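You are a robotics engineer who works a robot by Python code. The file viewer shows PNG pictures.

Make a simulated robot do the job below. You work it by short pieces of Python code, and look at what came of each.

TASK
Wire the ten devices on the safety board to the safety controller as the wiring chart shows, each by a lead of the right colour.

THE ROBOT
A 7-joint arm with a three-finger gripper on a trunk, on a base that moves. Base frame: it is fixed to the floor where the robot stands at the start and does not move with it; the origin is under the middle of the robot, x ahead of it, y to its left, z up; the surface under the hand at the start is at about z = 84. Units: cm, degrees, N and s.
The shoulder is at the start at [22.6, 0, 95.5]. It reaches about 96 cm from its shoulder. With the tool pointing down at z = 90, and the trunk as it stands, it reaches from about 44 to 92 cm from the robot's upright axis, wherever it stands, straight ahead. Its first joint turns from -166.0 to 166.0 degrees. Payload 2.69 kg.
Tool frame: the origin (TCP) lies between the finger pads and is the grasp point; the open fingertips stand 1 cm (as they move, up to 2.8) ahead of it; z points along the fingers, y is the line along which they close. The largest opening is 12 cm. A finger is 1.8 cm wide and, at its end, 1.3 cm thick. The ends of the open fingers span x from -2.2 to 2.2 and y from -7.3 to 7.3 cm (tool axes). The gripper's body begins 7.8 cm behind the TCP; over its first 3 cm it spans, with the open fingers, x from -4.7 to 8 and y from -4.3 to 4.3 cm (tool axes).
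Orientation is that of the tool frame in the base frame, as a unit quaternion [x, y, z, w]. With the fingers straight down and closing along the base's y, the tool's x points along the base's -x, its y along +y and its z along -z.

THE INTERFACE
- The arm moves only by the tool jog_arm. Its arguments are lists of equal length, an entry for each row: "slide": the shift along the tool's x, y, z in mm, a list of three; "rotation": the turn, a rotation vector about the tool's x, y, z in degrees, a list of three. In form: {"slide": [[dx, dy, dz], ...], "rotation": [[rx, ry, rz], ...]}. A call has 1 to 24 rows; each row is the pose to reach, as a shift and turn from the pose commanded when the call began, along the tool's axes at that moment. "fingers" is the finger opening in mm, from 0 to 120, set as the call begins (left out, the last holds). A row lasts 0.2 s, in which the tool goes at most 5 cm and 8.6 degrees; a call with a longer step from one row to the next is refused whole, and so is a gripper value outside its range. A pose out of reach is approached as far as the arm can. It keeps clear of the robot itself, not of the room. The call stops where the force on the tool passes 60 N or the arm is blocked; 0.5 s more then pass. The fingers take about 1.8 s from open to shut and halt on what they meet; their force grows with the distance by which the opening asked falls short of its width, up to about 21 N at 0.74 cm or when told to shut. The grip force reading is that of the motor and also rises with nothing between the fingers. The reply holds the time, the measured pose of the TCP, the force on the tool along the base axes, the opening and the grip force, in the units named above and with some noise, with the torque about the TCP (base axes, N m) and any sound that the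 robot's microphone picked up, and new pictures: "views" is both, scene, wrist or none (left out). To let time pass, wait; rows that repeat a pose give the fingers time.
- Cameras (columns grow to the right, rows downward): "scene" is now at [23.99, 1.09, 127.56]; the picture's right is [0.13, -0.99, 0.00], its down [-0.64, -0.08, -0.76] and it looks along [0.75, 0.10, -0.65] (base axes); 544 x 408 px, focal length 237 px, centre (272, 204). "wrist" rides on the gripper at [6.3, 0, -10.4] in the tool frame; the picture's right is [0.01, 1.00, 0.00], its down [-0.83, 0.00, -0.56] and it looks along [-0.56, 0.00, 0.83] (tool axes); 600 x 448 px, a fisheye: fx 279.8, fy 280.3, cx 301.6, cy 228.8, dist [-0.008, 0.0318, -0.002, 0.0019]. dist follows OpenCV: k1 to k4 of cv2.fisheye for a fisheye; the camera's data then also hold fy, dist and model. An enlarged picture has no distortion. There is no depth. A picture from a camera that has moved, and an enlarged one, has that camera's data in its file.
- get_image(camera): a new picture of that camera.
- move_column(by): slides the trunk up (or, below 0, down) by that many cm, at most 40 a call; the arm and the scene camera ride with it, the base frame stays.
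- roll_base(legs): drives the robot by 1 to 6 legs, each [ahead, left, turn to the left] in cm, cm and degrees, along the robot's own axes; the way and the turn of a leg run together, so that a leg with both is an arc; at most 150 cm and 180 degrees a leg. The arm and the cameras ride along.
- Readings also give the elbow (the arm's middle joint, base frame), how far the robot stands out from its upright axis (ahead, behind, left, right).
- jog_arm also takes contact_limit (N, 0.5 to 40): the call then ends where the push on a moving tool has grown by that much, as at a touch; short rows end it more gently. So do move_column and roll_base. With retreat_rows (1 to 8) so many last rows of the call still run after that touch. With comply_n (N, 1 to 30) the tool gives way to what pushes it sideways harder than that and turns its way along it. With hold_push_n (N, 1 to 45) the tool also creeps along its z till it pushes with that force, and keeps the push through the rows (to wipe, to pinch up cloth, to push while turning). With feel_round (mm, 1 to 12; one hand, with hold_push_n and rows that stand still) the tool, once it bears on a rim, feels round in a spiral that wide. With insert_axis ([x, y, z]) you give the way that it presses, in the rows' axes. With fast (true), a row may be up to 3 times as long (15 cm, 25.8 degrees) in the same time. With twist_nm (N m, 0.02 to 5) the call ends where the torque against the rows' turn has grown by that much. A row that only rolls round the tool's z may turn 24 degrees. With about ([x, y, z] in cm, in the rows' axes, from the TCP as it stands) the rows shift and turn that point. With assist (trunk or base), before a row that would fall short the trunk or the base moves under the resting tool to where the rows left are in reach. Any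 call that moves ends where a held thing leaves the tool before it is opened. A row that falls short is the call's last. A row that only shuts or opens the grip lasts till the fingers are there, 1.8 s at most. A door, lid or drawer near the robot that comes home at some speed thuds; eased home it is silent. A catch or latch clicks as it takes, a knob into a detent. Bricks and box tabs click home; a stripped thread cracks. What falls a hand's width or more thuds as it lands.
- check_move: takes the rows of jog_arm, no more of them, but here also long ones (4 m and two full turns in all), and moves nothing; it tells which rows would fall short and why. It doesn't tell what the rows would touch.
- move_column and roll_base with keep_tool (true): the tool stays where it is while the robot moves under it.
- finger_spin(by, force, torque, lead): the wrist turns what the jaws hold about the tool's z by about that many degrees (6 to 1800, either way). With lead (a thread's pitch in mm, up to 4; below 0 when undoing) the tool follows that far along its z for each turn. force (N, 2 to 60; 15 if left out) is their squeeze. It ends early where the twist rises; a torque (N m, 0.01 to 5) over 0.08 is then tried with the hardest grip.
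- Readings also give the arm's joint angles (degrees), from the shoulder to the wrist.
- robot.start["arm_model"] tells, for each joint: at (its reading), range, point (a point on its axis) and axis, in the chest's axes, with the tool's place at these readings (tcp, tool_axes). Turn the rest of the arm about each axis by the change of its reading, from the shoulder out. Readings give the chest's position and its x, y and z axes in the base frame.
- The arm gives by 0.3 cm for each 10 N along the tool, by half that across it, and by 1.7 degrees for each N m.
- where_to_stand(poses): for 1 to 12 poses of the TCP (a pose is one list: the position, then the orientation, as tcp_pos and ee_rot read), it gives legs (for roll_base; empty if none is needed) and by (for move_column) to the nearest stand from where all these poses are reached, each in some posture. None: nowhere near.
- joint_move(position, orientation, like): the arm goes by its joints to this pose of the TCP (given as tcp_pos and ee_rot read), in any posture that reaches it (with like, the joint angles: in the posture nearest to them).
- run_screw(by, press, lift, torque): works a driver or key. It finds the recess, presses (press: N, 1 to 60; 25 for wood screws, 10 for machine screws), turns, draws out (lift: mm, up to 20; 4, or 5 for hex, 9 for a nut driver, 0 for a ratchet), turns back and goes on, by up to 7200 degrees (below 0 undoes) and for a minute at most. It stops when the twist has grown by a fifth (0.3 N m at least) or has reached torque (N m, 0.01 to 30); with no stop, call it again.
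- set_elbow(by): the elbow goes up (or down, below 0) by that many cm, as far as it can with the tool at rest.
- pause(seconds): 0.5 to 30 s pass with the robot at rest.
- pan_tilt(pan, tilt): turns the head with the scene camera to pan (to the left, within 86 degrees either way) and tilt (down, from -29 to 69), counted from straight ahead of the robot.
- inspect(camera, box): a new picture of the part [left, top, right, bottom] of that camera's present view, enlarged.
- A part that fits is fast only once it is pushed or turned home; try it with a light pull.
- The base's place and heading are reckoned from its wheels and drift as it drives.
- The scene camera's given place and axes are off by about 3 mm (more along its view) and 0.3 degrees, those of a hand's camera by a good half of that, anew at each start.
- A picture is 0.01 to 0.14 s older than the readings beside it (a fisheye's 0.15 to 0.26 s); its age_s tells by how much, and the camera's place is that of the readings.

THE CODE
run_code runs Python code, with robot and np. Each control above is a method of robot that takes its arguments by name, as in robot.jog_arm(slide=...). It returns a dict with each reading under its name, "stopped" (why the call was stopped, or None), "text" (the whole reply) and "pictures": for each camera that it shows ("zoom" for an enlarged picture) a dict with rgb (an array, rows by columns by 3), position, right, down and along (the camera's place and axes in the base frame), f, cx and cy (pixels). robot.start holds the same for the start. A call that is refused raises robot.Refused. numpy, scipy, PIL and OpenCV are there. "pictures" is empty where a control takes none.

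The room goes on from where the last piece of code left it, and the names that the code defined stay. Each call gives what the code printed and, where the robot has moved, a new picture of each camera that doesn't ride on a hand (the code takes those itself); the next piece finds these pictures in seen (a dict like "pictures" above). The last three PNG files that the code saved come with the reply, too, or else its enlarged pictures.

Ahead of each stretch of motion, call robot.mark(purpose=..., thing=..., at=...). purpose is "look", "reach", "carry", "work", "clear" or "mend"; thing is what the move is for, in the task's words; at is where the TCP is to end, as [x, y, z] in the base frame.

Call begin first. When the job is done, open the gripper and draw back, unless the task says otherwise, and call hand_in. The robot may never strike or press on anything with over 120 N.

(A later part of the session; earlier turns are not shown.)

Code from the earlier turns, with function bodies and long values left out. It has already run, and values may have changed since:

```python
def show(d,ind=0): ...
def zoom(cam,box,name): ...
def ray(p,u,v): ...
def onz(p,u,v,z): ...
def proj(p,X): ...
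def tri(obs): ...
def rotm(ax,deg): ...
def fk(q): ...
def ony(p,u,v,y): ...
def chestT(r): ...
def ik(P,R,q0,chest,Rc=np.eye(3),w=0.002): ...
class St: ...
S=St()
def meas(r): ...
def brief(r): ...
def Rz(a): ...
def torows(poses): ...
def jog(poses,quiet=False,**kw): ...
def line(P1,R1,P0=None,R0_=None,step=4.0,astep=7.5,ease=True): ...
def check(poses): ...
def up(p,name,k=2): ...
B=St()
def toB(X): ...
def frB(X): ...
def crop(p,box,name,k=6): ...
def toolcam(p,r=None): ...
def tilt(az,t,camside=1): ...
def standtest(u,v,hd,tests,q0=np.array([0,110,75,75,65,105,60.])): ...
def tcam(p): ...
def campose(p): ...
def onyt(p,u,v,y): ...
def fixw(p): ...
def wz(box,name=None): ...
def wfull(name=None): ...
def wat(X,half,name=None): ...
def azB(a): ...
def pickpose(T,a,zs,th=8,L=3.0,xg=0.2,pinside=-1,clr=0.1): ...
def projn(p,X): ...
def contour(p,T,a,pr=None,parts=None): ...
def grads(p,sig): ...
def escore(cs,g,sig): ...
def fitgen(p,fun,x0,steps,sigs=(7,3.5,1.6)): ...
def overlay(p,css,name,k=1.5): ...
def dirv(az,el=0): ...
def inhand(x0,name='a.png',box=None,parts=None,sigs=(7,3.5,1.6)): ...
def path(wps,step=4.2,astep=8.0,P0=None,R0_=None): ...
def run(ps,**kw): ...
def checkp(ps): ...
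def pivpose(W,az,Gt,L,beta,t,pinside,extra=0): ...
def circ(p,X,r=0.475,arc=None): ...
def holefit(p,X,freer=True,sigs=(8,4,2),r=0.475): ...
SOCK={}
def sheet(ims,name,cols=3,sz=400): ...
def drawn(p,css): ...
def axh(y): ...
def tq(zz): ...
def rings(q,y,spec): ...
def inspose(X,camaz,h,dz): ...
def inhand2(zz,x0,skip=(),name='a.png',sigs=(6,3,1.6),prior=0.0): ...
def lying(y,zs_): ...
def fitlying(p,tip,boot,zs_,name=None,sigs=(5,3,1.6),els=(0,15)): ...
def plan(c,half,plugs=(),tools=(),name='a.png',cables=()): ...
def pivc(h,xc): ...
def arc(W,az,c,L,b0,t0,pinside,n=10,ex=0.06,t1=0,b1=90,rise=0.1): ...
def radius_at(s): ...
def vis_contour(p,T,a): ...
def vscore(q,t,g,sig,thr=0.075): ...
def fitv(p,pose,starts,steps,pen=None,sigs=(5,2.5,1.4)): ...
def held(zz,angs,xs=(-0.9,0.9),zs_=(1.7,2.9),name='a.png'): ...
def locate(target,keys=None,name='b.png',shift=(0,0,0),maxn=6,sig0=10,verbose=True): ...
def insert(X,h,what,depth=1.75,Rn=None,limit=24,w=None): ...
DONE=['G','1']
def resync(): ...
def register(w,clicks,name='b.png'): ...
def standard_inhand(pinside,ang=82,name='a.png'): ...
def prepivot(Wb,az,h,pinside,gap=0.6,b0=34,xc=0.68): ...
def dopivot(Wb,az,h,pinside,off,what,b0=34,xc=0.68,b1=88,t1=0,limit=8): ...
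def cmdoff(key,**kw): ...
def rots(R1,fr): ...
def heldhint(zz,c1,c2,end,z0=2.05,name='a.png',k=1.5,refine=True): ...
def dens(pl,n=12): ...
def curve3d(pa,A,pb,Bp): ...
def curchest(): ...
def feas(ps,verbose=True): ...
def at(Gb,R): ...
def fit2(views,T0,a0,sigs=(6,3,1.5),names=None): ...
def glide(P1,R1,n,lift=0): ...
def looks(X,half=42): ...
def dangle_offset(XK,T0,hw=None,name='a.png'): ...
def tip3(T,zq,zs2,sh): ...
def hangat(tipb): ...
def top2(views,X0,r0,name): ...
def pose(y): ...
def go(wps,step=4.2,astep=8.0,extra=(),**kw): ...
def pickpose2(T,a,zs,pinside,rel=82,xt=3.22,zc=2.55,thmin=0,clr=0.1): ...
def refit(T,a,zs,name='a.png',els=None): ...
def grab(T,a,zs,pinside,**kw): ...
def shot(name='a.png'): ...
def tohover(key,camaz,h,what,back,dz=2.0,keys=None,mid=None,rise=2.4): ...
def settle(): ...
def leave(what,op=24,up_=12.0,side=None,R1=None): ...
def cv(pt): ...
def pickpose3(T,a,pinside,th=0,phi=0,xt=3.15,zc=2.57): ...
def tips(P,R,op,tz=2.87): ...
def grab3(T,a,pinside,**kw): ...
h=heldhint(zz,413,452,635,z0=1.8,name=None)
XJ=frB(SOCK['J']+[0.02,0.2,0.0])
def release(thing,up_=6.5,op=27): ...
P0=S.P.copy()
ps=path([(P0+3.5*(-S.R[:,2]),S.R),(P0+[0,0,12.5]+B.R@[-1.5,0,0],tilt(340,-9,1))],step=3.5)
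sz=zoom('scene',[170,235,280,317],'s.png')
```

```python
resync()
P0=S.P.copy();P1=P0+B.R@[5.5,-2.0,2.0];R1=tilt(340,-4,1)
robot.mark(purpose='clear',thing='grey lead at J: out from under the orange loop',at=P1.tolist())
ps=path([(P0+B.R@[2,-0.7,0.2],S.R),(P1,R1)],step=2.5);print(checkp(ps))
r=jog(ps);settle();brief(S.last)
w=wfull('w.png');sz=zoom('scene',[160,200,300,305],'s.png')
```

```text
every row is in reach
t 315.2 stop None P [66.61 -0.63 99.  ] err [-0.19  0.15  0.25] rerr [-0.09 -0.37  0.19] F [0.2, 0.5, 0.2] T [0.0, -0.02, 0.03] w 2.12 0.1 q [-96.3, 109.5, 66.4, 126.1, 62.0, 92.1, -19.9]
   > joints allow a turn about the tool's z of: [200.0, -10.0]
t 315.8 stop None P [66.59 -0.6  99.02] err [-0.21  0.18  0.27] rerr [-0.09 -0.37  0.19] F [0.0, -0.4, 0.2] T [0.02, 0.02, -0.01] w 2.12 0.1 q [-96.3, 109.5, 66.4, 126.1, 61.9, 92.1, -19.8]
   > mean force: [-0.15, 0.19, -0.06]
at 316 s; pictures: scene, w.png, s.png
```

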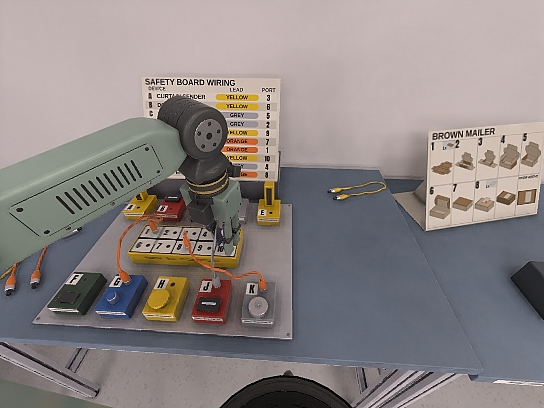

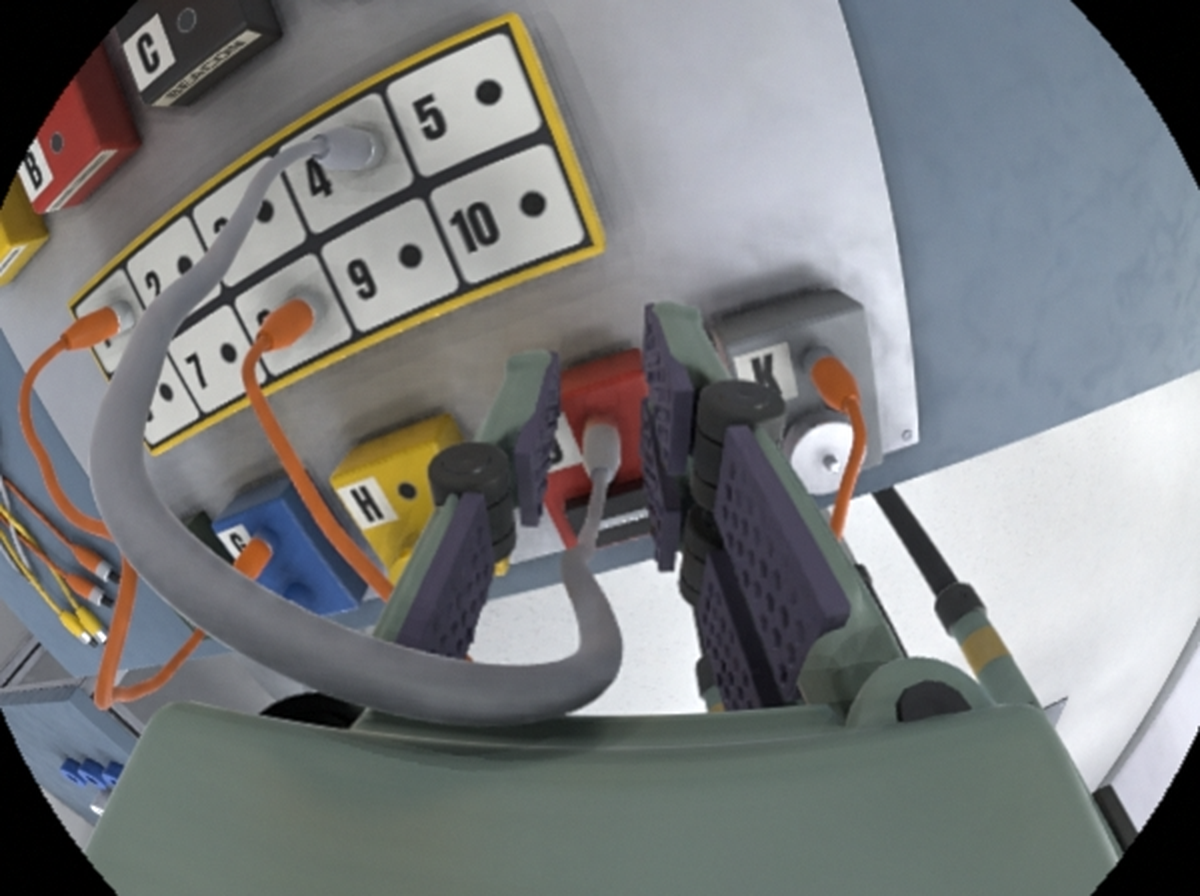

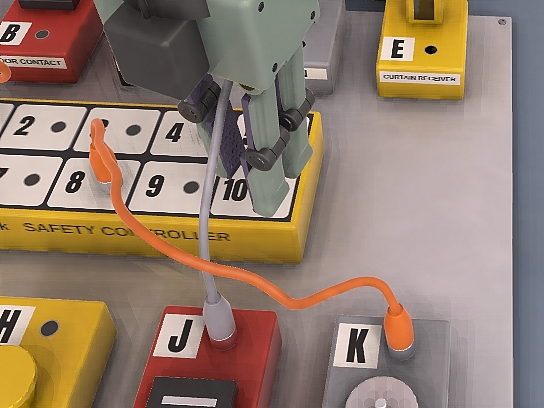

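```python
sz=zoom('scene',[322,168,394,222],'s.png')
Ta,aa=frB([24.2,-39.5,84.75]),None
def fitB(p,tip,boot,zs=84.0,name='b.png',els=(0,),sigs=(7,3.5,1.6)):
    t_=projn(p,np.array([frB([tip[0],tip[1],zs+.75]),frB([boot[0],boot[1],zs+.75])]));return fitlying(p,t_[0],t_[1],zs,name,sigs=sigs,els=els)
Ty1,ay1=fitB(sz,(24.2,-39.5),(26.2,-44.6),name='a.png')
Ty2,ay2=fitB(sz,(27.9,-38.2),(29.8,-43.2),name='b.png')
for T_,a_ in((Ty1,ay1),(Ty2,ay2)):
    P,R=pickpose2(T_,a_,84.0,-1,zc=2.48)
    wps=[(S.P+[0,0,8.5]+B.R@[1,-0.5,0],tilt(340,-6,1)),(frB([5,-24,107]),tilt(320,-4,1)),(P+[0,0,3.2],R),(P,R)]
    ps=path(wps);print(checkp(ps));feas(ps[::3]+ps[-2:])
```

```text
tip [ 24.18 -39.9   84.74] boot [ 26.01 -44.66  84.78] az 111.1 el 0.5 score 0.351
tip [ 27.93 -38.46  84.74] boot [ 29.76 -43.22  84.79] az 111.0 el 0.5 score 0.359
pick: tilt 7.5 finger clearance 0.1 tip in tool [-3.22 -0.    2.87]
every row is in reach
[ -7.   -11.17 100.74] [-96. 111.  65. 124.  60.  94. -19.] 0.0
[ -2.82 -15.09 107.21] [-85. 116.  62. 113.  56.  98. -14.] 0.0
[  5.05 -24.05 107.  ] [-63. 118.  71. 100.  59.  98.  -9.] 0.0
[ 13.35 -32.13 104.39] [-40. 116.  82.  81.  66. 101.   0.] 0.0
[ 21.08 -39.27  98.86] [-18. 110.  92.  56.  74. 102.  15.] 0.0
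[ 25.46 -43.23  89.15] [ -2. 100.  99.  33.  81. 100.  35.] 0.0
[ 25.46 -43.23  89.15] [ -2. 100.  99.  33.  81. 100.  35.] 0.0
[ 25.46 -43.23  87.16] [-3. 99. 99. 35. 82. 98. 34.] 0.0
pick: tilt 7.5 finger clearance 0.1 tip in tool [-3.22 -0.    2.87]
would fall short: row 15, 16, 17 (row 15: the arm is stretched; short by 2.2 cm and 2.0 degrees; no clear posture reaches the last pose from here; it does with the base 10.0 cm ahead and 0.0 to the left; it does with the tool turned by [6.0, -29.0, -4.0] degrees about the base axes; with assist the robot looks for a place from which the rows are in reach)
[ -7.   -11.18 100.8 ] [-96. 111.  65. 124.  60.  94. -19.] 0.0
[ -2.63 -15.44 107.2 ] [-85. 116.  62. 113.  56.  98. -14.] 0.0
[  5.57 -24.52 106.96] [-62. 118.  72.  99.  59.  98.  -9.] 0.0
[ 14.9  -31.94 104.31] [-38. 115.  83.  77.  67. 101.   3.] 0.0
[ 23.89 -38.25  98.94] [-14. 109.  93.  45.  76. 104.  22.] 0.0
[ 29.21 -41.78  89.21] [  7.  98. 100.  11.  84. 100.  48.] 1.41
[ 29.21 -41.78  89.21] [  7.  98. 100.  11.  84. 100.  48.] 1.41
[ 29.21 -41.78  87.16] [  7.  97. 101.  11.  84.  98.  48.] 1.24
at 316 s; pictures: scene, s.png, a.png, b.png
```

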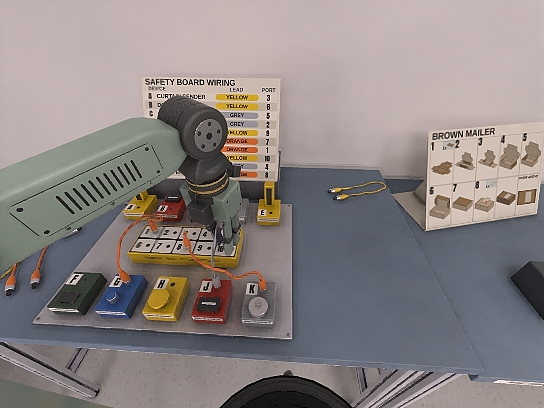

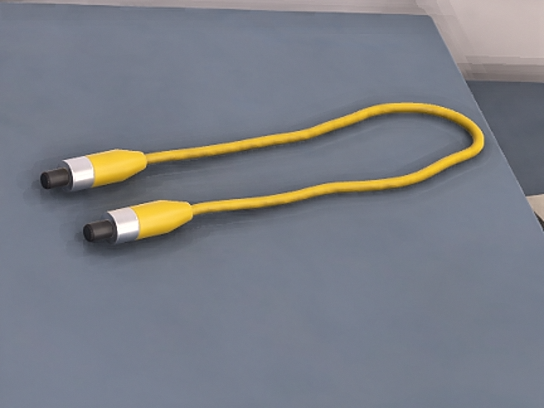

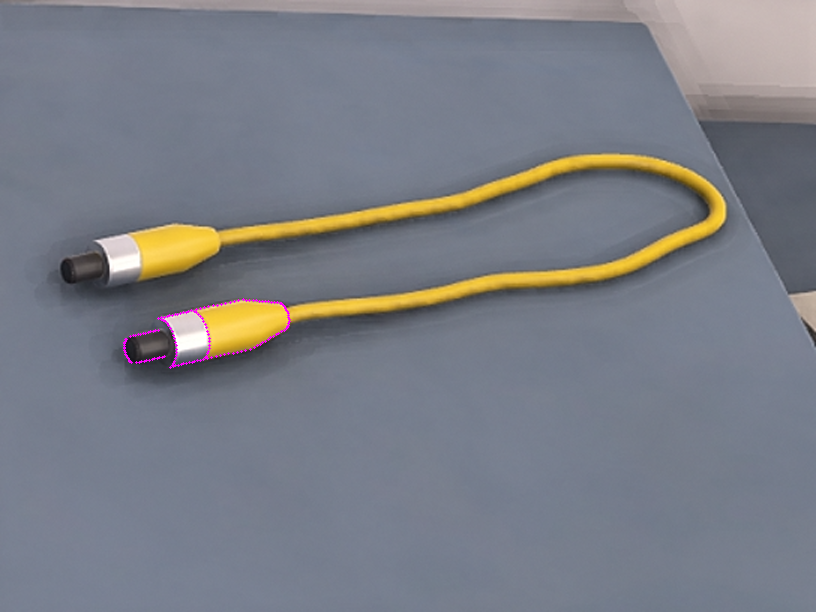

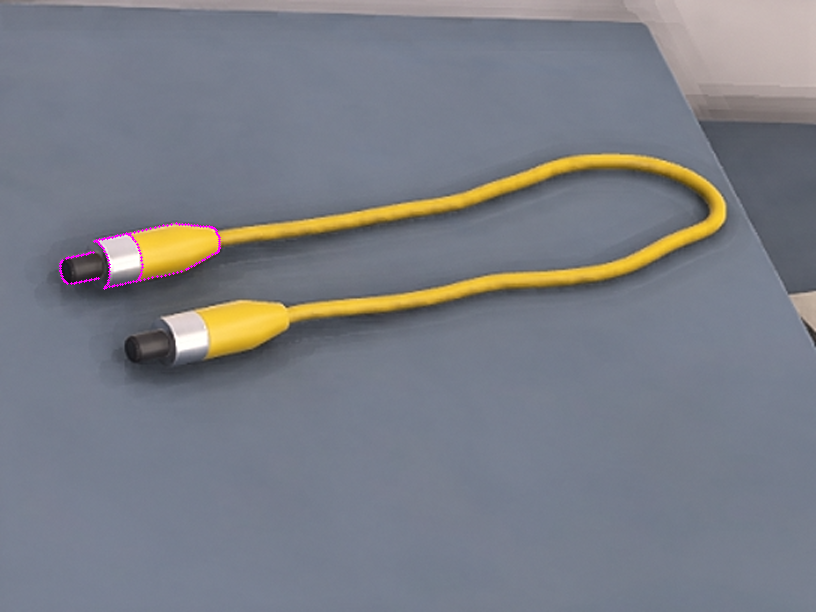

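```python
P,R=pickpose2(Ty1,ay1,84.0,-1,zc=2.48)
Pu=S.P+[0,0,9.0]+B.R@[1.5,-1.0,0]
robot.mark(purpose='clear',thing='grey lead at J: off its loop',at=Pu.tolist())
r=go([(Pu,tilt(335,-5,1))],step=3.5,fingers=25);settle();w=wfull('w.png')
```

```text
pick: tilt 7.5 finger clearance 0.1 tip in tool [-3.22 -0.    2.87]
t 316.9 stop None P [ 67.85  -1.76 107.92] err [-0.25  0.28  0.17] rerr [ 0.22 -0.12  0.3 ] F [0.2, 0.5, -0.5] T [0.01, 0.0, 0.01] w 2.52 0.2 q [-90.3, 112.5, 57.0, 114.6, 55.9, 102.7, -15.8]
   > joints allow a turn about the tool's z of: [190.0, 0.0]
   > heard: pop
at 319 s; pictures: scene, w.png
```

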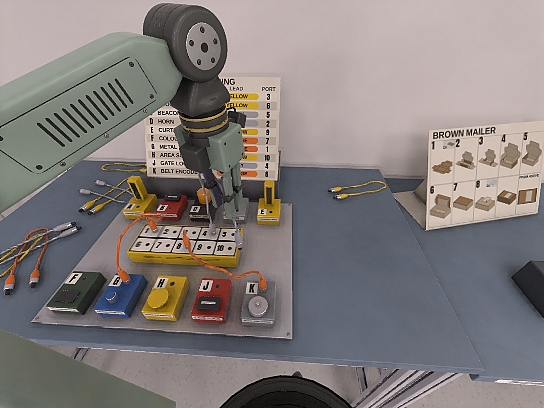

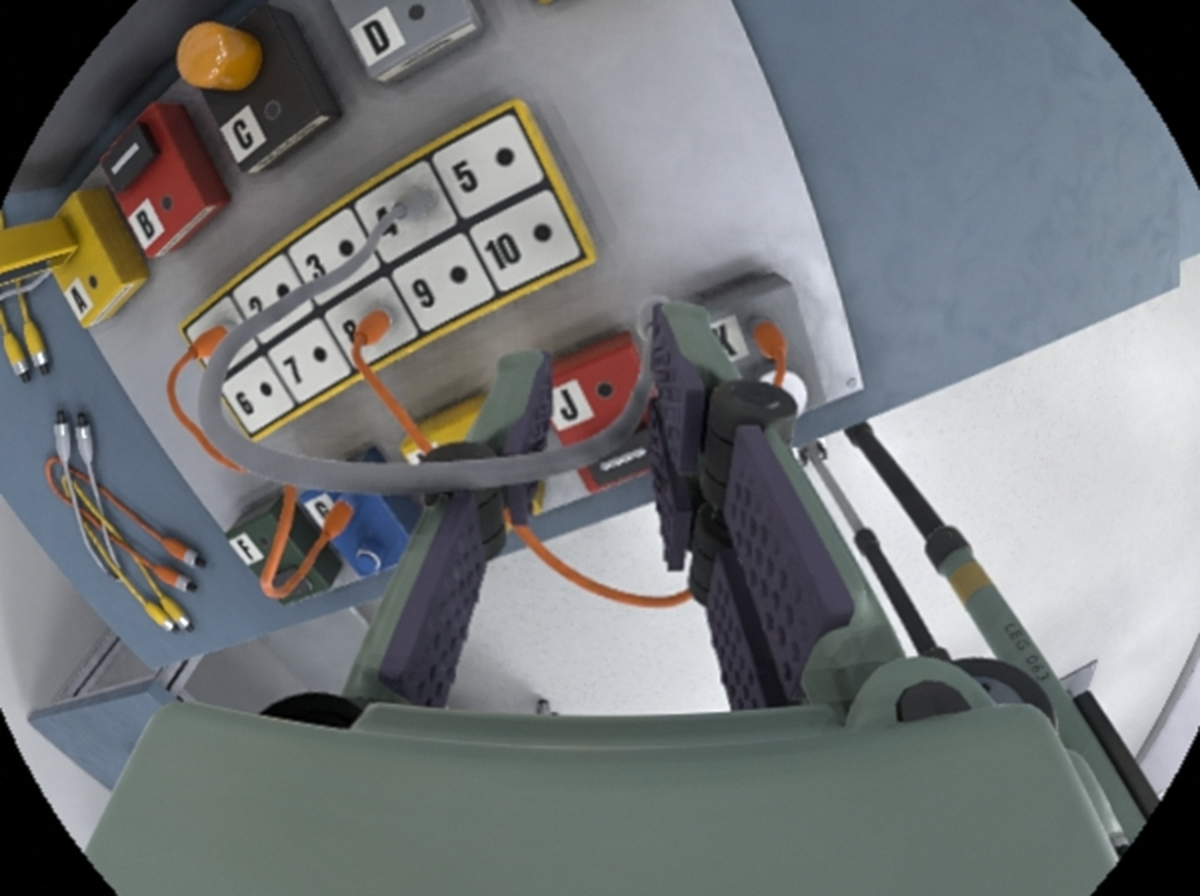

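```python
DONE.remove('J')
sz=zoom('scene',[160,150,300,255+20],'s.png');sz2=zoom('scene',[205,205,275,258],'b.png')
z1=wz([270,120,380,230],'a.png')
print(toB(S.P))
```

```text
[ -5.54 -12.16 107.75]
at 319 s; pictures: s.png, b.png, a.png
```

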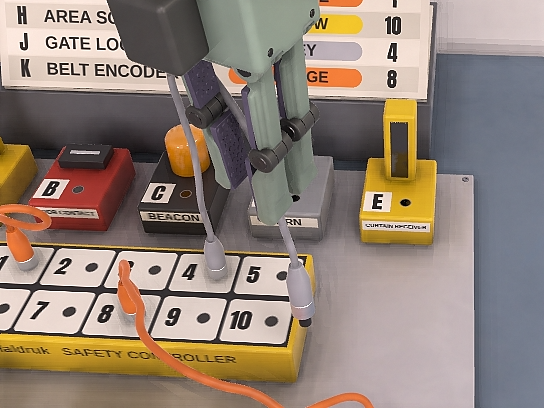

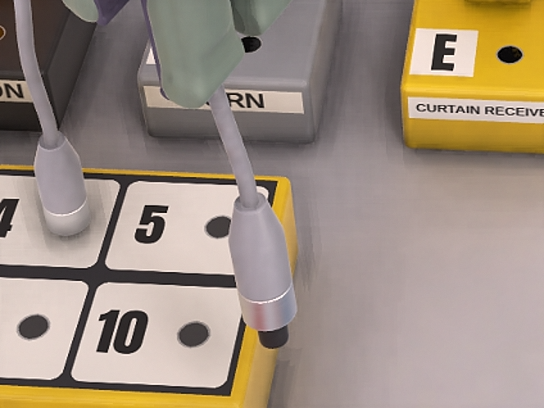

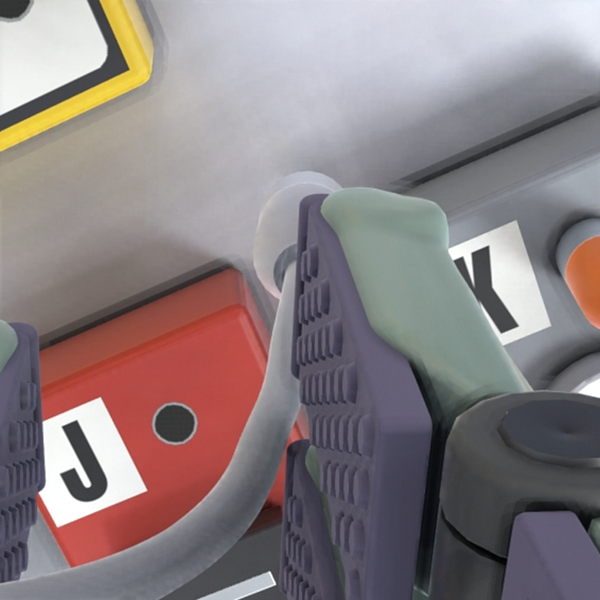

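```python
Xb,e=tri([(sz2,250,200),(z1,300,272)]);print(toB(Xb),e,S.R.T@(Xb-S.P))
o,d=ray(sz2,275,345)
ts=np.linspace(40,75,700);pts=o+ts[:,None]*d;dd=np.abs(np.linalg.norm(pts-Xb,axis=1)-5.1)
for i in np.where((dd[1:-1]<dd[:-2])&(dd[1:-1]<dd[2:]))[0]+1: print('tip cand',toB(pts[i]),dd[i])
wps=[(frB([-2.5,-20,105]),tilt(345,-2,1)),(frB([-0.5,-27,98.5]),tilt(375,0,1)),(frB([0,-30.5,94]),tilt(425,3,1))]
ps=path(wps,step=3);print(checkp(ps));feas(ps[::2]+[ps[-1]])
```

```text
[ -6.26 -13.68  99.77] [0.06, 0.06] [-0.71  1.68  7.95]
tip cand [-11.13 -15.19  99.97] 0.00471473405440026
tip cand [ -7.02 -14.09  94.73] 0.01539262710507927
every row is in reach
[ -4.98 -13.51 107.46] [-88. 114.  59. 115.  56. 101. -19.] 0.0
[ -2.9 -18.8 105.6] [-80. 118.  64. 114.  55.  97. -31.] 0.0
[ -1.46 -23.4  102.38] [-73. 122.  72. 115.  54.  90. -49.] 0.0
[ -0.55 -26.77  98.77] [-67. 124.  79. 116.  55.  84. -68.] 0.0
[ -0.23 -28.49  96.7 ] [-64. 124.  82. 116.  55.  81. -86.] 0.0
[ -0.02 -29.8   95.02] [ -61.  124.   85.  117.   56.   78. -103.] 0.0
[  0.02 -30.46  94.08] [ -60.  124.   87.  117.   56.   76. -119.] 0.0
[ -0.  -30.5  94. ] [ -61.  124.   87.  117.   55.   76. -123.] 0.0
at 319 s; pictures: scene
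```

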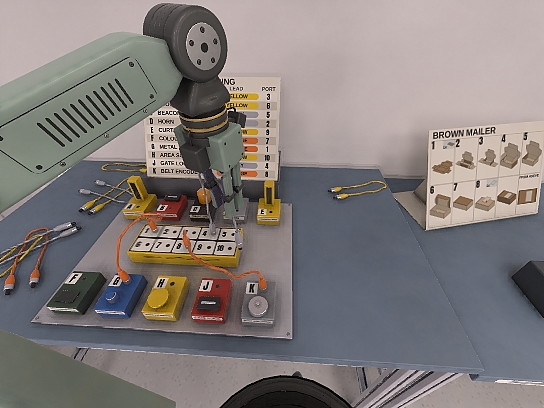

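```python
wps=[(frB([-2.0,-21,105.5]),tilt(340,-2,1)),(frB([0.3,-30.5,99]),tilt(360,0,1)),(frB([0.3,-31.0,93.5]),tilt(425,3,1))]
robot.mark(purpose='mend',thing='grey lead: lay the pulled-out plug on the table',at=wps[-1][0].tolist())
r=go(wps,step=3);settle();w=wfull('w.png');sz=zoom('scene',[200,170,360,290],'s.png')
```

```text
t 322.9 stop None P [ 70.38 -21.43  93.64] err [-0.08  0.19  0.14] rerr [ 0.23 -0.43  0.12] F [0.1, -0.2, 0.1] T [0.0, 0.02, -0.02] w 2.52 0.0 q [-57.8, 109.3, 79.1, 116.8, 66.1, 88.8, -130.2]
   > joints allow a turn about the tool's z of: [310.0, -50.0]
at 323 s; pictures: scene, w.png, s.png
```

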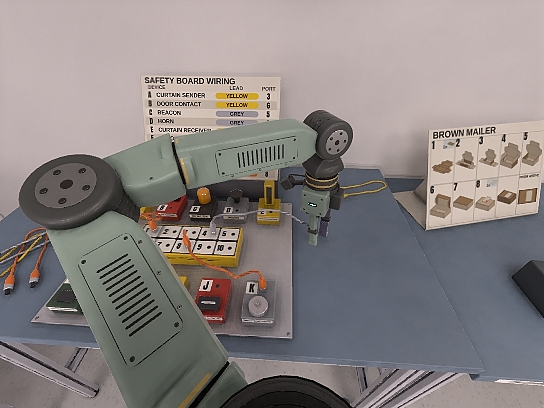

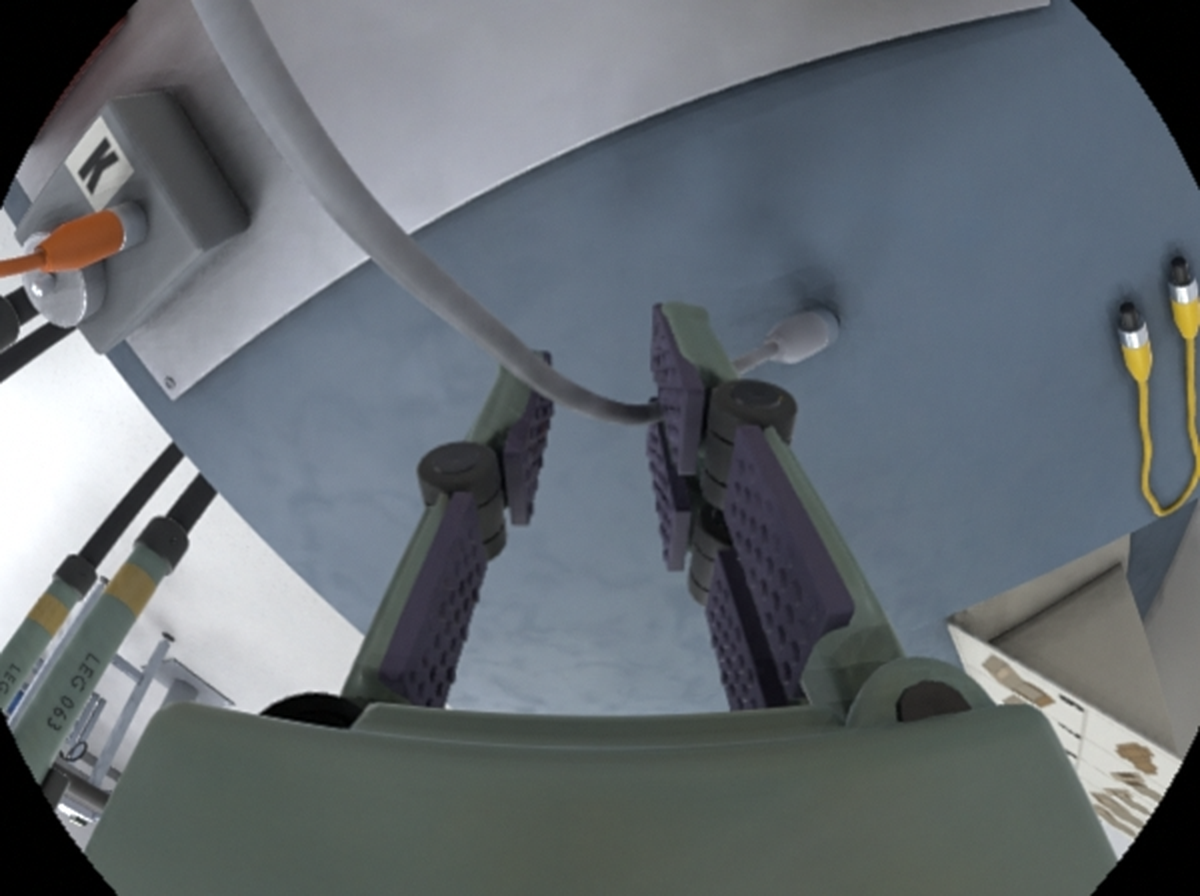

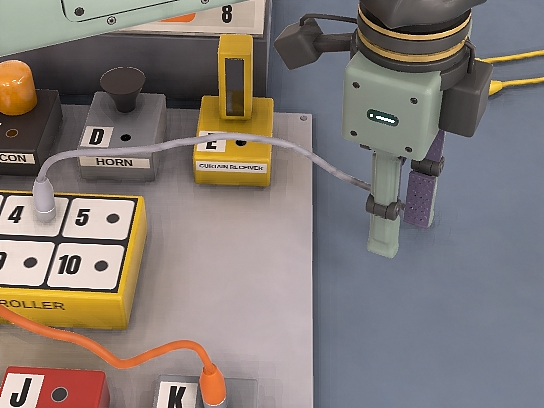

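```python
A=np.array([(220,10),(290,130),(370,230),(450,300),(520,360),(570,395),(610,410)])/2
Bp=np.array([(45,178),(55,158),(110,152),(160,148),(210,138),(250,138),(290,146),(315,160),(340,175),(372,188),(400,203),(410,206)])
C=curve3d(w,A,sz,Bp);print([(S.R.T@(c-S.P)).round(1).tolist() for c in C])
z1=wz([300,130,440,270],'a.png');sz2=zoom('scene',[290,205,345,246],'b.png')
print(toB(onz(w,836/2,318/2,84.6)))
```

```text
[110.   5.] [267. 141.] [  0.69 -21.91  99.06] 0.06
[145.  65.] [287. 145.] [  0.59 -23.22  98.87] 0.02
[185. 115.] [305. 154.] [  0.46 -24.45  98.25] 0.06
[225. 150.] [323. 165.] [  0.45 -25.75  97.35] 0.05
[260. 180.] [345. 177.] [  0.45 -27.3   96.27] 0.03
[285.  197.5] [364. 185.] [  0.62 -28.63  95.43] 0.03
[305. 205.] [377. 190.] [  0.92 -29.62  94.63] 0.02
[[8.1, -3.5, -6.0], [6.9, -3.0, -5.7], [5.7, -2.6, -5.1], [4.6, -2.1, -4.1], [3.3, -1.4, -2.9], [2.2, -0.7, -2.1], [1.5, -0.0, -1.2]]
[  8.26 -35.06  84.6 ]
at 323 s; pictures: a.png, b.png
```

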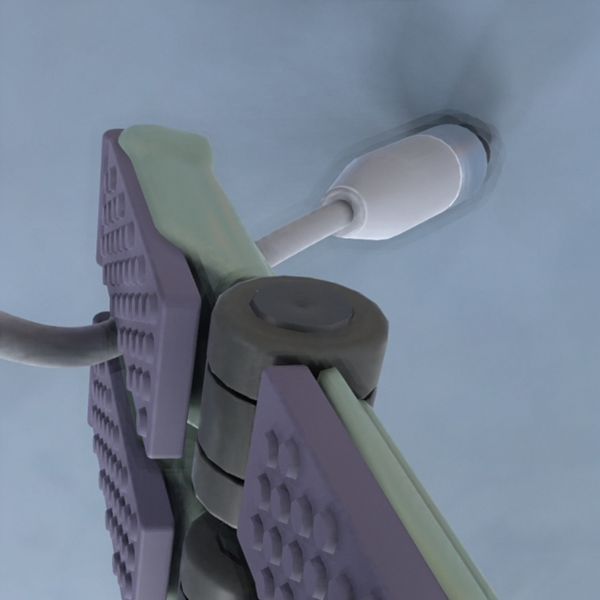

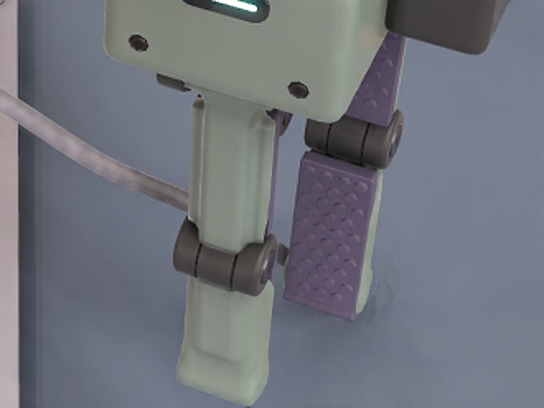

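```python
wps=[(S.P+B.R@[0.3,0.8,1.2],tilt(410,3,1)),(S.P+B.R@[0.5,1.2,4.5],tilt(400,3,1))]
robot.mark(purpose='mend',thing='grey lead: slip its cable out of the fingers',at=wps[-1][0].tolist())
r=go(wps,step=2.5);settle();w=wfull('w.png');sz=zoom('scene',[200,170,360,290],'s.png')
```

```text
t 324.8 stop None P [ 71.   -20.46  98.16] err [-0.17  0.07  0.16] rerr [-0.15 -0.43  0.15] F [-0.2, -0.4, 0.4] T [0.01, 0.02, -0.01] w 2.52 0.0 q [-57.3, 107.8, 72.8, 112.6, 64.2, 97.3, -104.4]
   > joints allow a turn about the tool's z of: [280.0, -70.0]
at 326 s; pictures: scene, w.png, s.png
```

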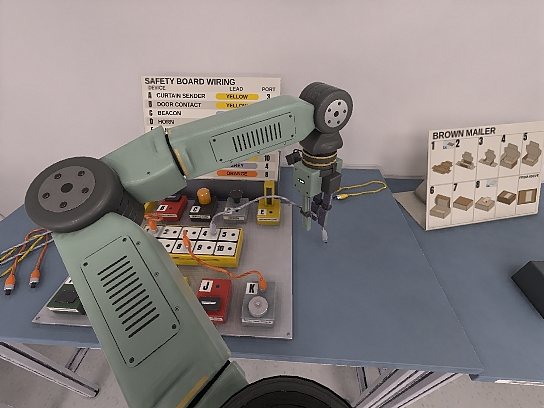

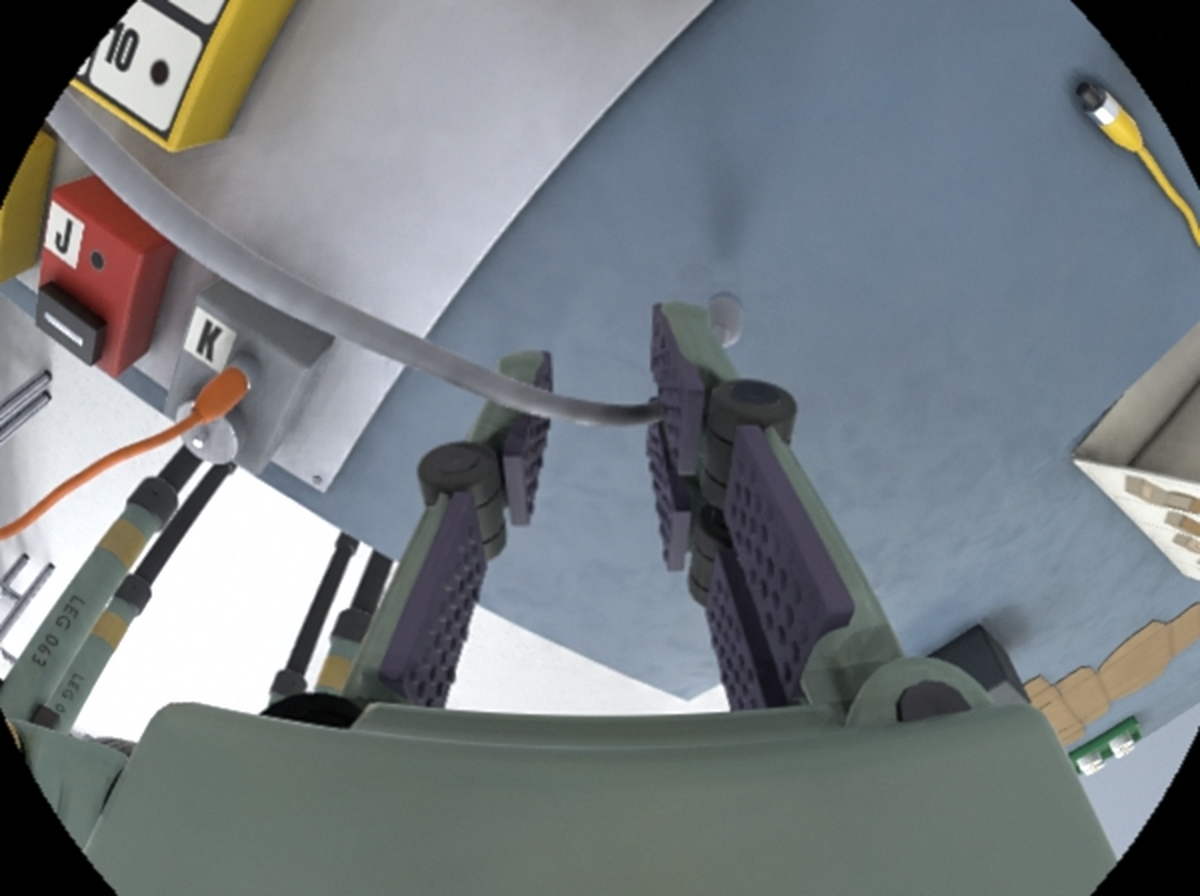

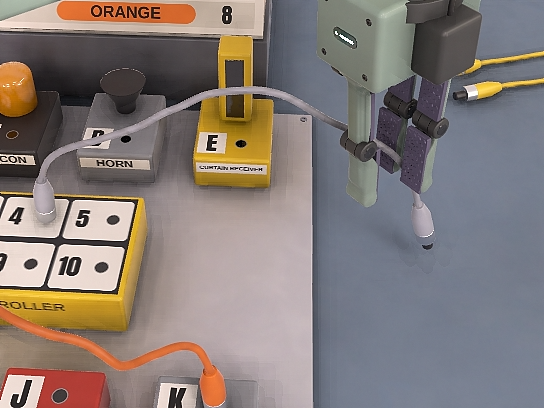

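```python
z1=wz([295,160,375,240],'a.png');sz2=zoom('scene',[300,200,345,245],'b.png')
A=np.array([(60,120),(150,205),(250,275),(350,325),(450,368),(520,395),(570,408),(610,413),(645,413)])/2
Bp=np.array([(45,178),(52,156),(110,140),(160,117),(210,98),(250,90),(285,96),(310,110),(340,126),(375,145),(400,162)])
C=curve3d(w,A,sz,Bp);print([(S.R.T@(c-S.P)).round(1).tolist() for c in C])
Xb,e=tri([(sz,418,203),(w,731/2,341/2)]);print('boot',toB(Xb),e,S.R.T@(Xb-S.P))
```

```text
[30. 60.] [220.  96.] [  1.96 -18.74 101.94] 0.02
[ 75.  102.5] [256.  91.] [  2.   -21.09 102.42] 0.04
[125.  137.5] [282.  96.] [  1.87 -22.78 102.24] 0.01
[175.  162.5] [304. 106.] [  1.66 -24.21 101.55] 0.03
[225. 184.] [328. 119.] [  1.47 -25.8  100.68] 0.03
[260.  197.5] [346. 129.] [  1.39 -27.09  99.96] 0.04
[285. 204.] [360. 137.] [  1.41 -28.13  99.3 ] 0.07
[305.  206.5] [375. 145.] [  1.47 -29.13  98.57] 0.02
[322.5 206.5] [388. 154.] [  1.58 -30.07  97.72] 0.01
[[7.8, -7.7, -4.3], [6.3, -5.9, -4.8], [5.1, -4.7, -4.5], [4.1, -3.7, -3.8], [2.9, -2.6, -2.8], [2.1, -1.7, -2.1], [1.5, -0.9, -1.4], [0.9, -0.1, -0.6], [0.4, 0.7, 0.3]]
boot [  2.99 -33.18  91.58] [0.06, 0.06] [-0.16  4.    6.44]
at 326 s; pictures: a.png, b.png
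```

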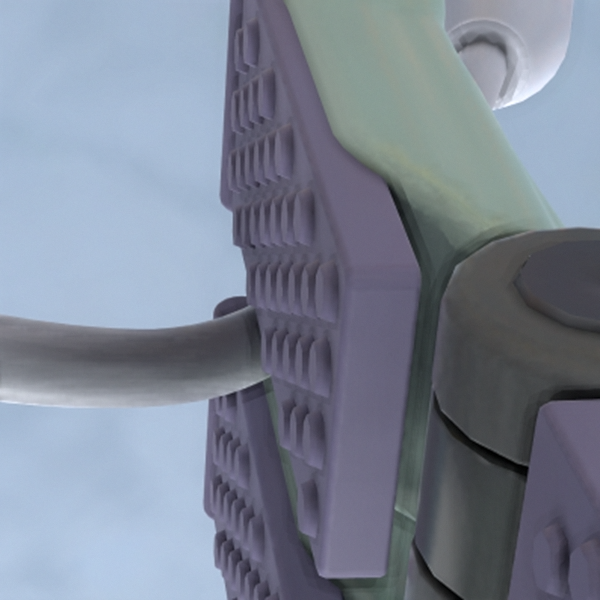

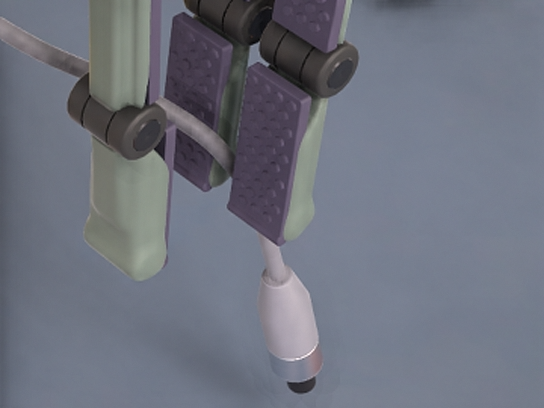

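```python
slot=S.P+S.R@[0,1.9,1.5]
R1=tilt(372,0,1);P1=slot-R1@[0,3.15,1.5]
robot.mark(purpose='mend',thing='grey lead: slip its cable out of the fingers',at=P1.tolist())
r=go([(P1,R1)],step=2.5,astep=6,fingers=50);settle();w=wfull('w.png');sz=zoom('scene',[200,170,360,290],'s.png')
```

```text
t 327.6 stop None P [ 71.89 -18.91  98.22] err [-0.06  0.16  0.22] rerr [ 0.01 -0.46  0.07] F [0.0, 0.1, -0.7] T [-0.02, 0.0, -0.01] w 5.01 0.1 q [-57.7, 104.7, 70.6, 113.4, 68.9, 101.1, -76.6]
   > joints allow a turn about the tool's z of: [250.0, -100.0]
at 328 s; pictures: scene, w.png, s.png
```

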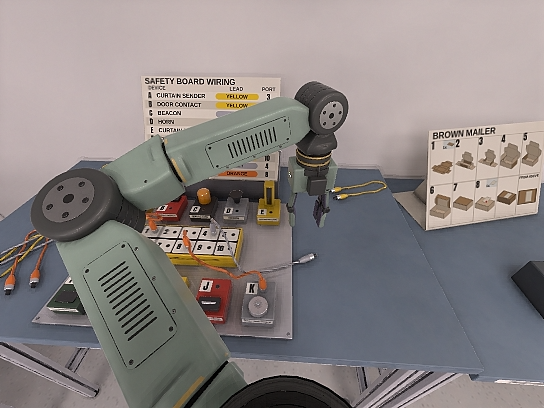

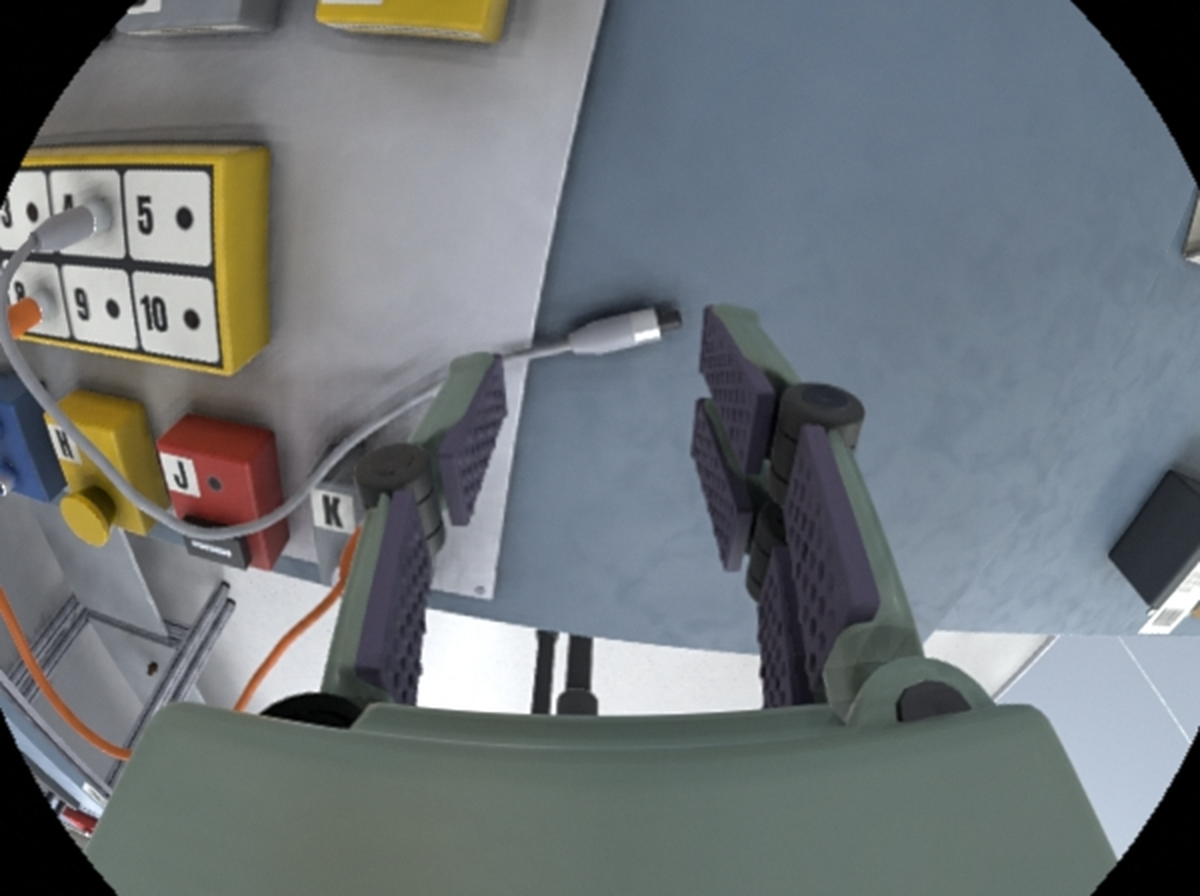

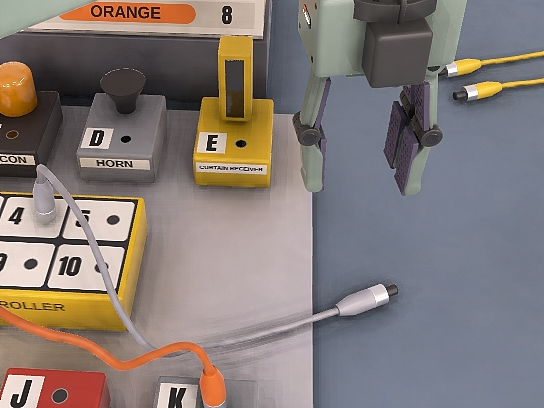

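```python
z=wz([270,115,355,200],'z.png')
t_=projn(z,np.array([onz(w,680/2,318/2,84.75),onz(w,572/2,343/2,84.75)]))
T2,a2=fitlying(z,t_[0],t_[1],84.0,'a.png',sigs=(8,4,2.5,1.6),els=(0,))
for sk in(0,-6,-12):
    a_=Rz(sk)@a2;G=T2-2.6*a2;P,R=pickpose2(G+2.6*a_,a_,84.0,-1,zc=2.45,xt=3.15)
    ps=path([(P+[0,0,7],tilt(420,3,1)),(P+[0,0,3],R),(P,R)]);print(sk,checkp(ps));feas(ps[-2:])
```

```text
tip [  0.26 -31.81  84.75] boot [ -2.04 -27.26  84.75] az -63.1 el 0.0 score 0.343
pick: tilt 8.0 finger clearance 0.1 tip in tool [-3.14 -0.    2.89]
0 would fall short: row 14, 15 (row 14: joint 2, 7 at its end (1 is at the shoulder); short by 0.6 cm and 2.0 degrees; another posture of the arm reaches the last pose; with assist the robot looks for a place from which the rows are in reach)
[ -1.32 -28.68  89.26] [ -68.  124.   91.  126.   60.   62. -172.] 0.6
[ -1.32 -28.68  87.18] [ -67.  124.   95.  127.   62.   59. -172.] 0.79
pick: tilt 8.0 finger clearance 0.1 tip in tool [-3.14 -0.    2.89]
-6 every row is in reach
[ -1.24 -28.64  89.15] [ -67.  114.   86.  126.   67.   71. -172.] 0.0
[ -1.24 -28.64  87.18] [ -67.  115.   90.  127.   68.   67. -172.] 0.0
pick: tilt 8.0 finger clearance 0.1 tip in tool [-3.14  0.    2.89]
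-12 every row is in reach
[ -1.14 -28.61  89.18] [ -67.  107.   84.  125.   70.   77. -168.] 0.0
[ -1.14 -28.61  87.18] [ -66.  106.   86.  126.   73.   76. -168.] 0.0
at 328 s; pictures: scene, z.png, a.png
```

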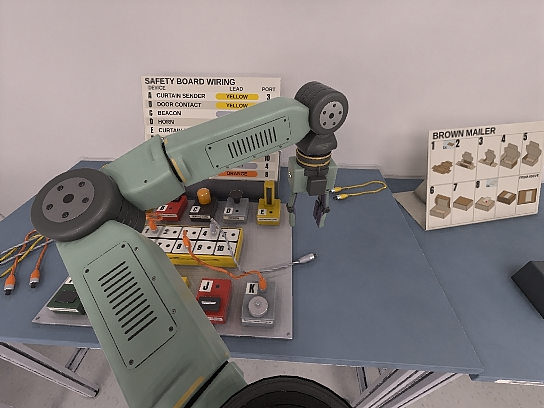

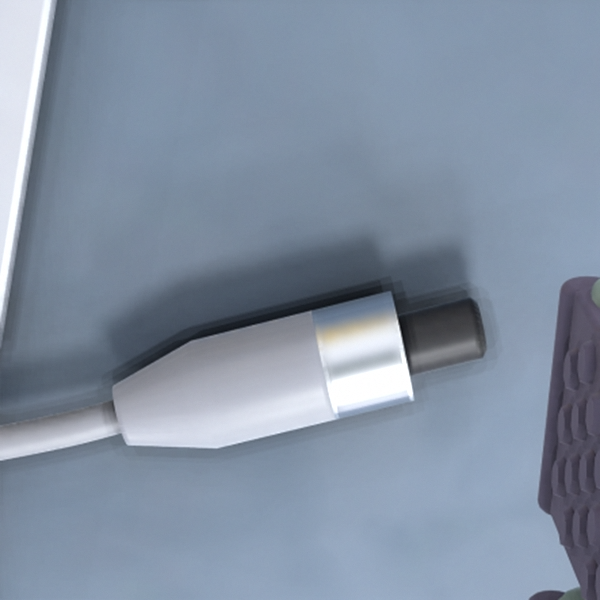

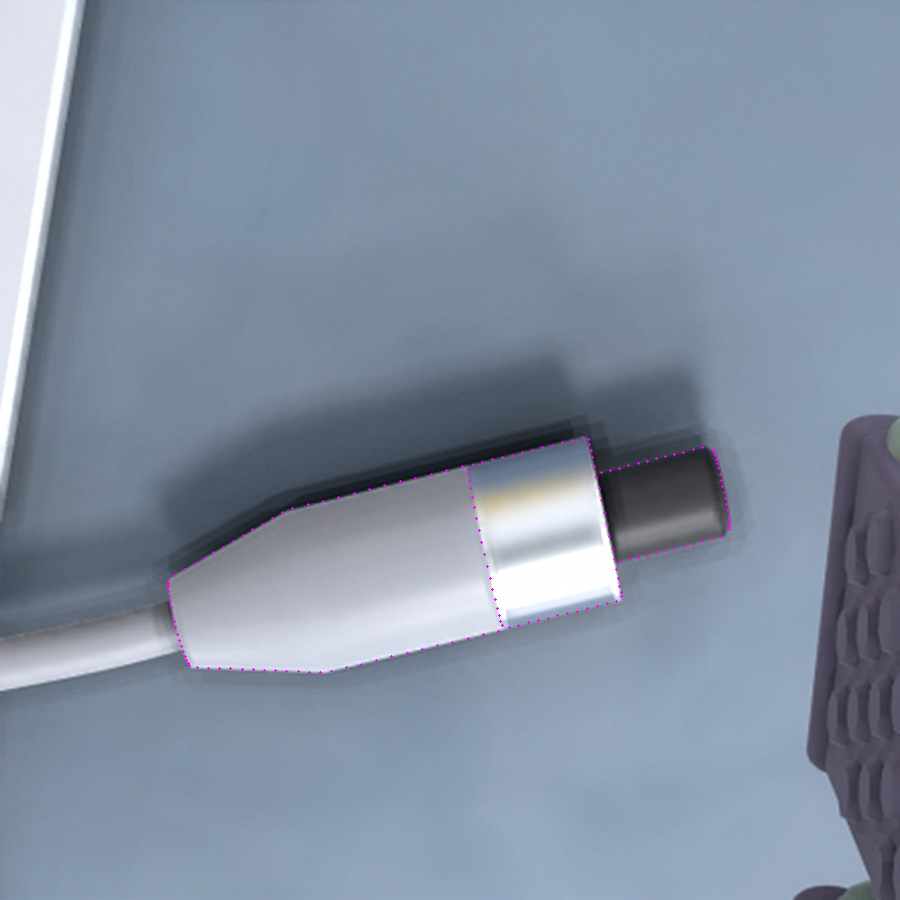

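```python
def skew(T,a,sk):
    a_=Rz(sk)@a;return T-2.6*a+2.6*a_,a_
Ts,as_=skew(T2,a2,-9);P,R=pickpose2(Ts,as_,84.0,-1,zc=2.45,xt=3.15)
robot.mark(purpose='reach',thing='grey lead from port 4, loose plug',at=P.tolist())
r=go([(P+[0,0,7],tilt(425,3,1)),(P+[0,0,2.6],R)],extra=[(P,R)],fingers=26)
settle();T2,a2=refit(T2,a2,84.0,name='b.png')
Ts,as_=skew(T2,a2,-9);P,R=pickpose2(Ts,as_,84.0,-1,zc=2.45,xt=3.15);tips(P,R,2.6)
h0=grab(Ts,as_,84.0,-1,zc=2.45,xt=3.15)
settle();brief(S.last);h,zz=standard_inhand(-1,name='a.png')
```

```text
pick: tilt 8.0 finger clearance 0.1 tip in tool [-3.14 -0.    2.89]
t 331.6 stop None P [ 69.37 -18.94  89.99] err [-0.05  0.07  0.21] rerr [-0.02 -0.5   0.4 ] F [0.0, 0.3, 0.3] T [-0.03, -0.01, 0.0] w 2.59 0.1 q [-67.6, 109.9, 83.1, 125.8, 68.9, 75.7, -170.5]
   > joints allow a turn about the tool's z of: [350.0, 0.0]
tip [ -0.09 -31.52  84.38] boot [ -2.15 -27.2   86.14] az -64.5 el 20.3 score 0.202
pick: tilt 0 finger clearance 0.94 tip in tool [-3.15 -0.    3.36]
single [[-1.81, -29.71, 84.87], [-2.34, -29.87, 84.87], [-3.58, -30.24, 84.87], [-2.32, -27.99, 84.87], [-2.85, -28.14, 84.87], [-4.09, -28.51, 84.87]]
pair [[-0.0, -30.53, 84.87], [0.53, -30.38, 84.87], [1.77, -30.01, 84.87], [-1.25, -26.31, 84.87], [-0.72, -26.16, 84.87], [0.52, -25.79, 84.87]]
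pick: tilt 0 finger clearance 0.94 tip in tool [-3.15 -0.    3.36]
grip 1.2 0.1
t 334.8 stop None P [ 69.29 -18.9   87.87] err [0.03 0.1  0.13] rerr [-0.16 -0.01  0.33] F [0.9, -1.1, 0.5] T [-0.01, 0.01, -0.01] w 1.2 0.0 q [-61.5, 112.1, 87.8, 124.1, 70.4, 79.4, -172.2]
   > mean force: [-0.35, 0.21, 0.67]
held: tip [-2.84  0.09  2.37] angle [-81.33   1.75] G3 [0.13 0.   1.92] score 0.354
at 335 s; pictures: scene, b.png, a.png
```

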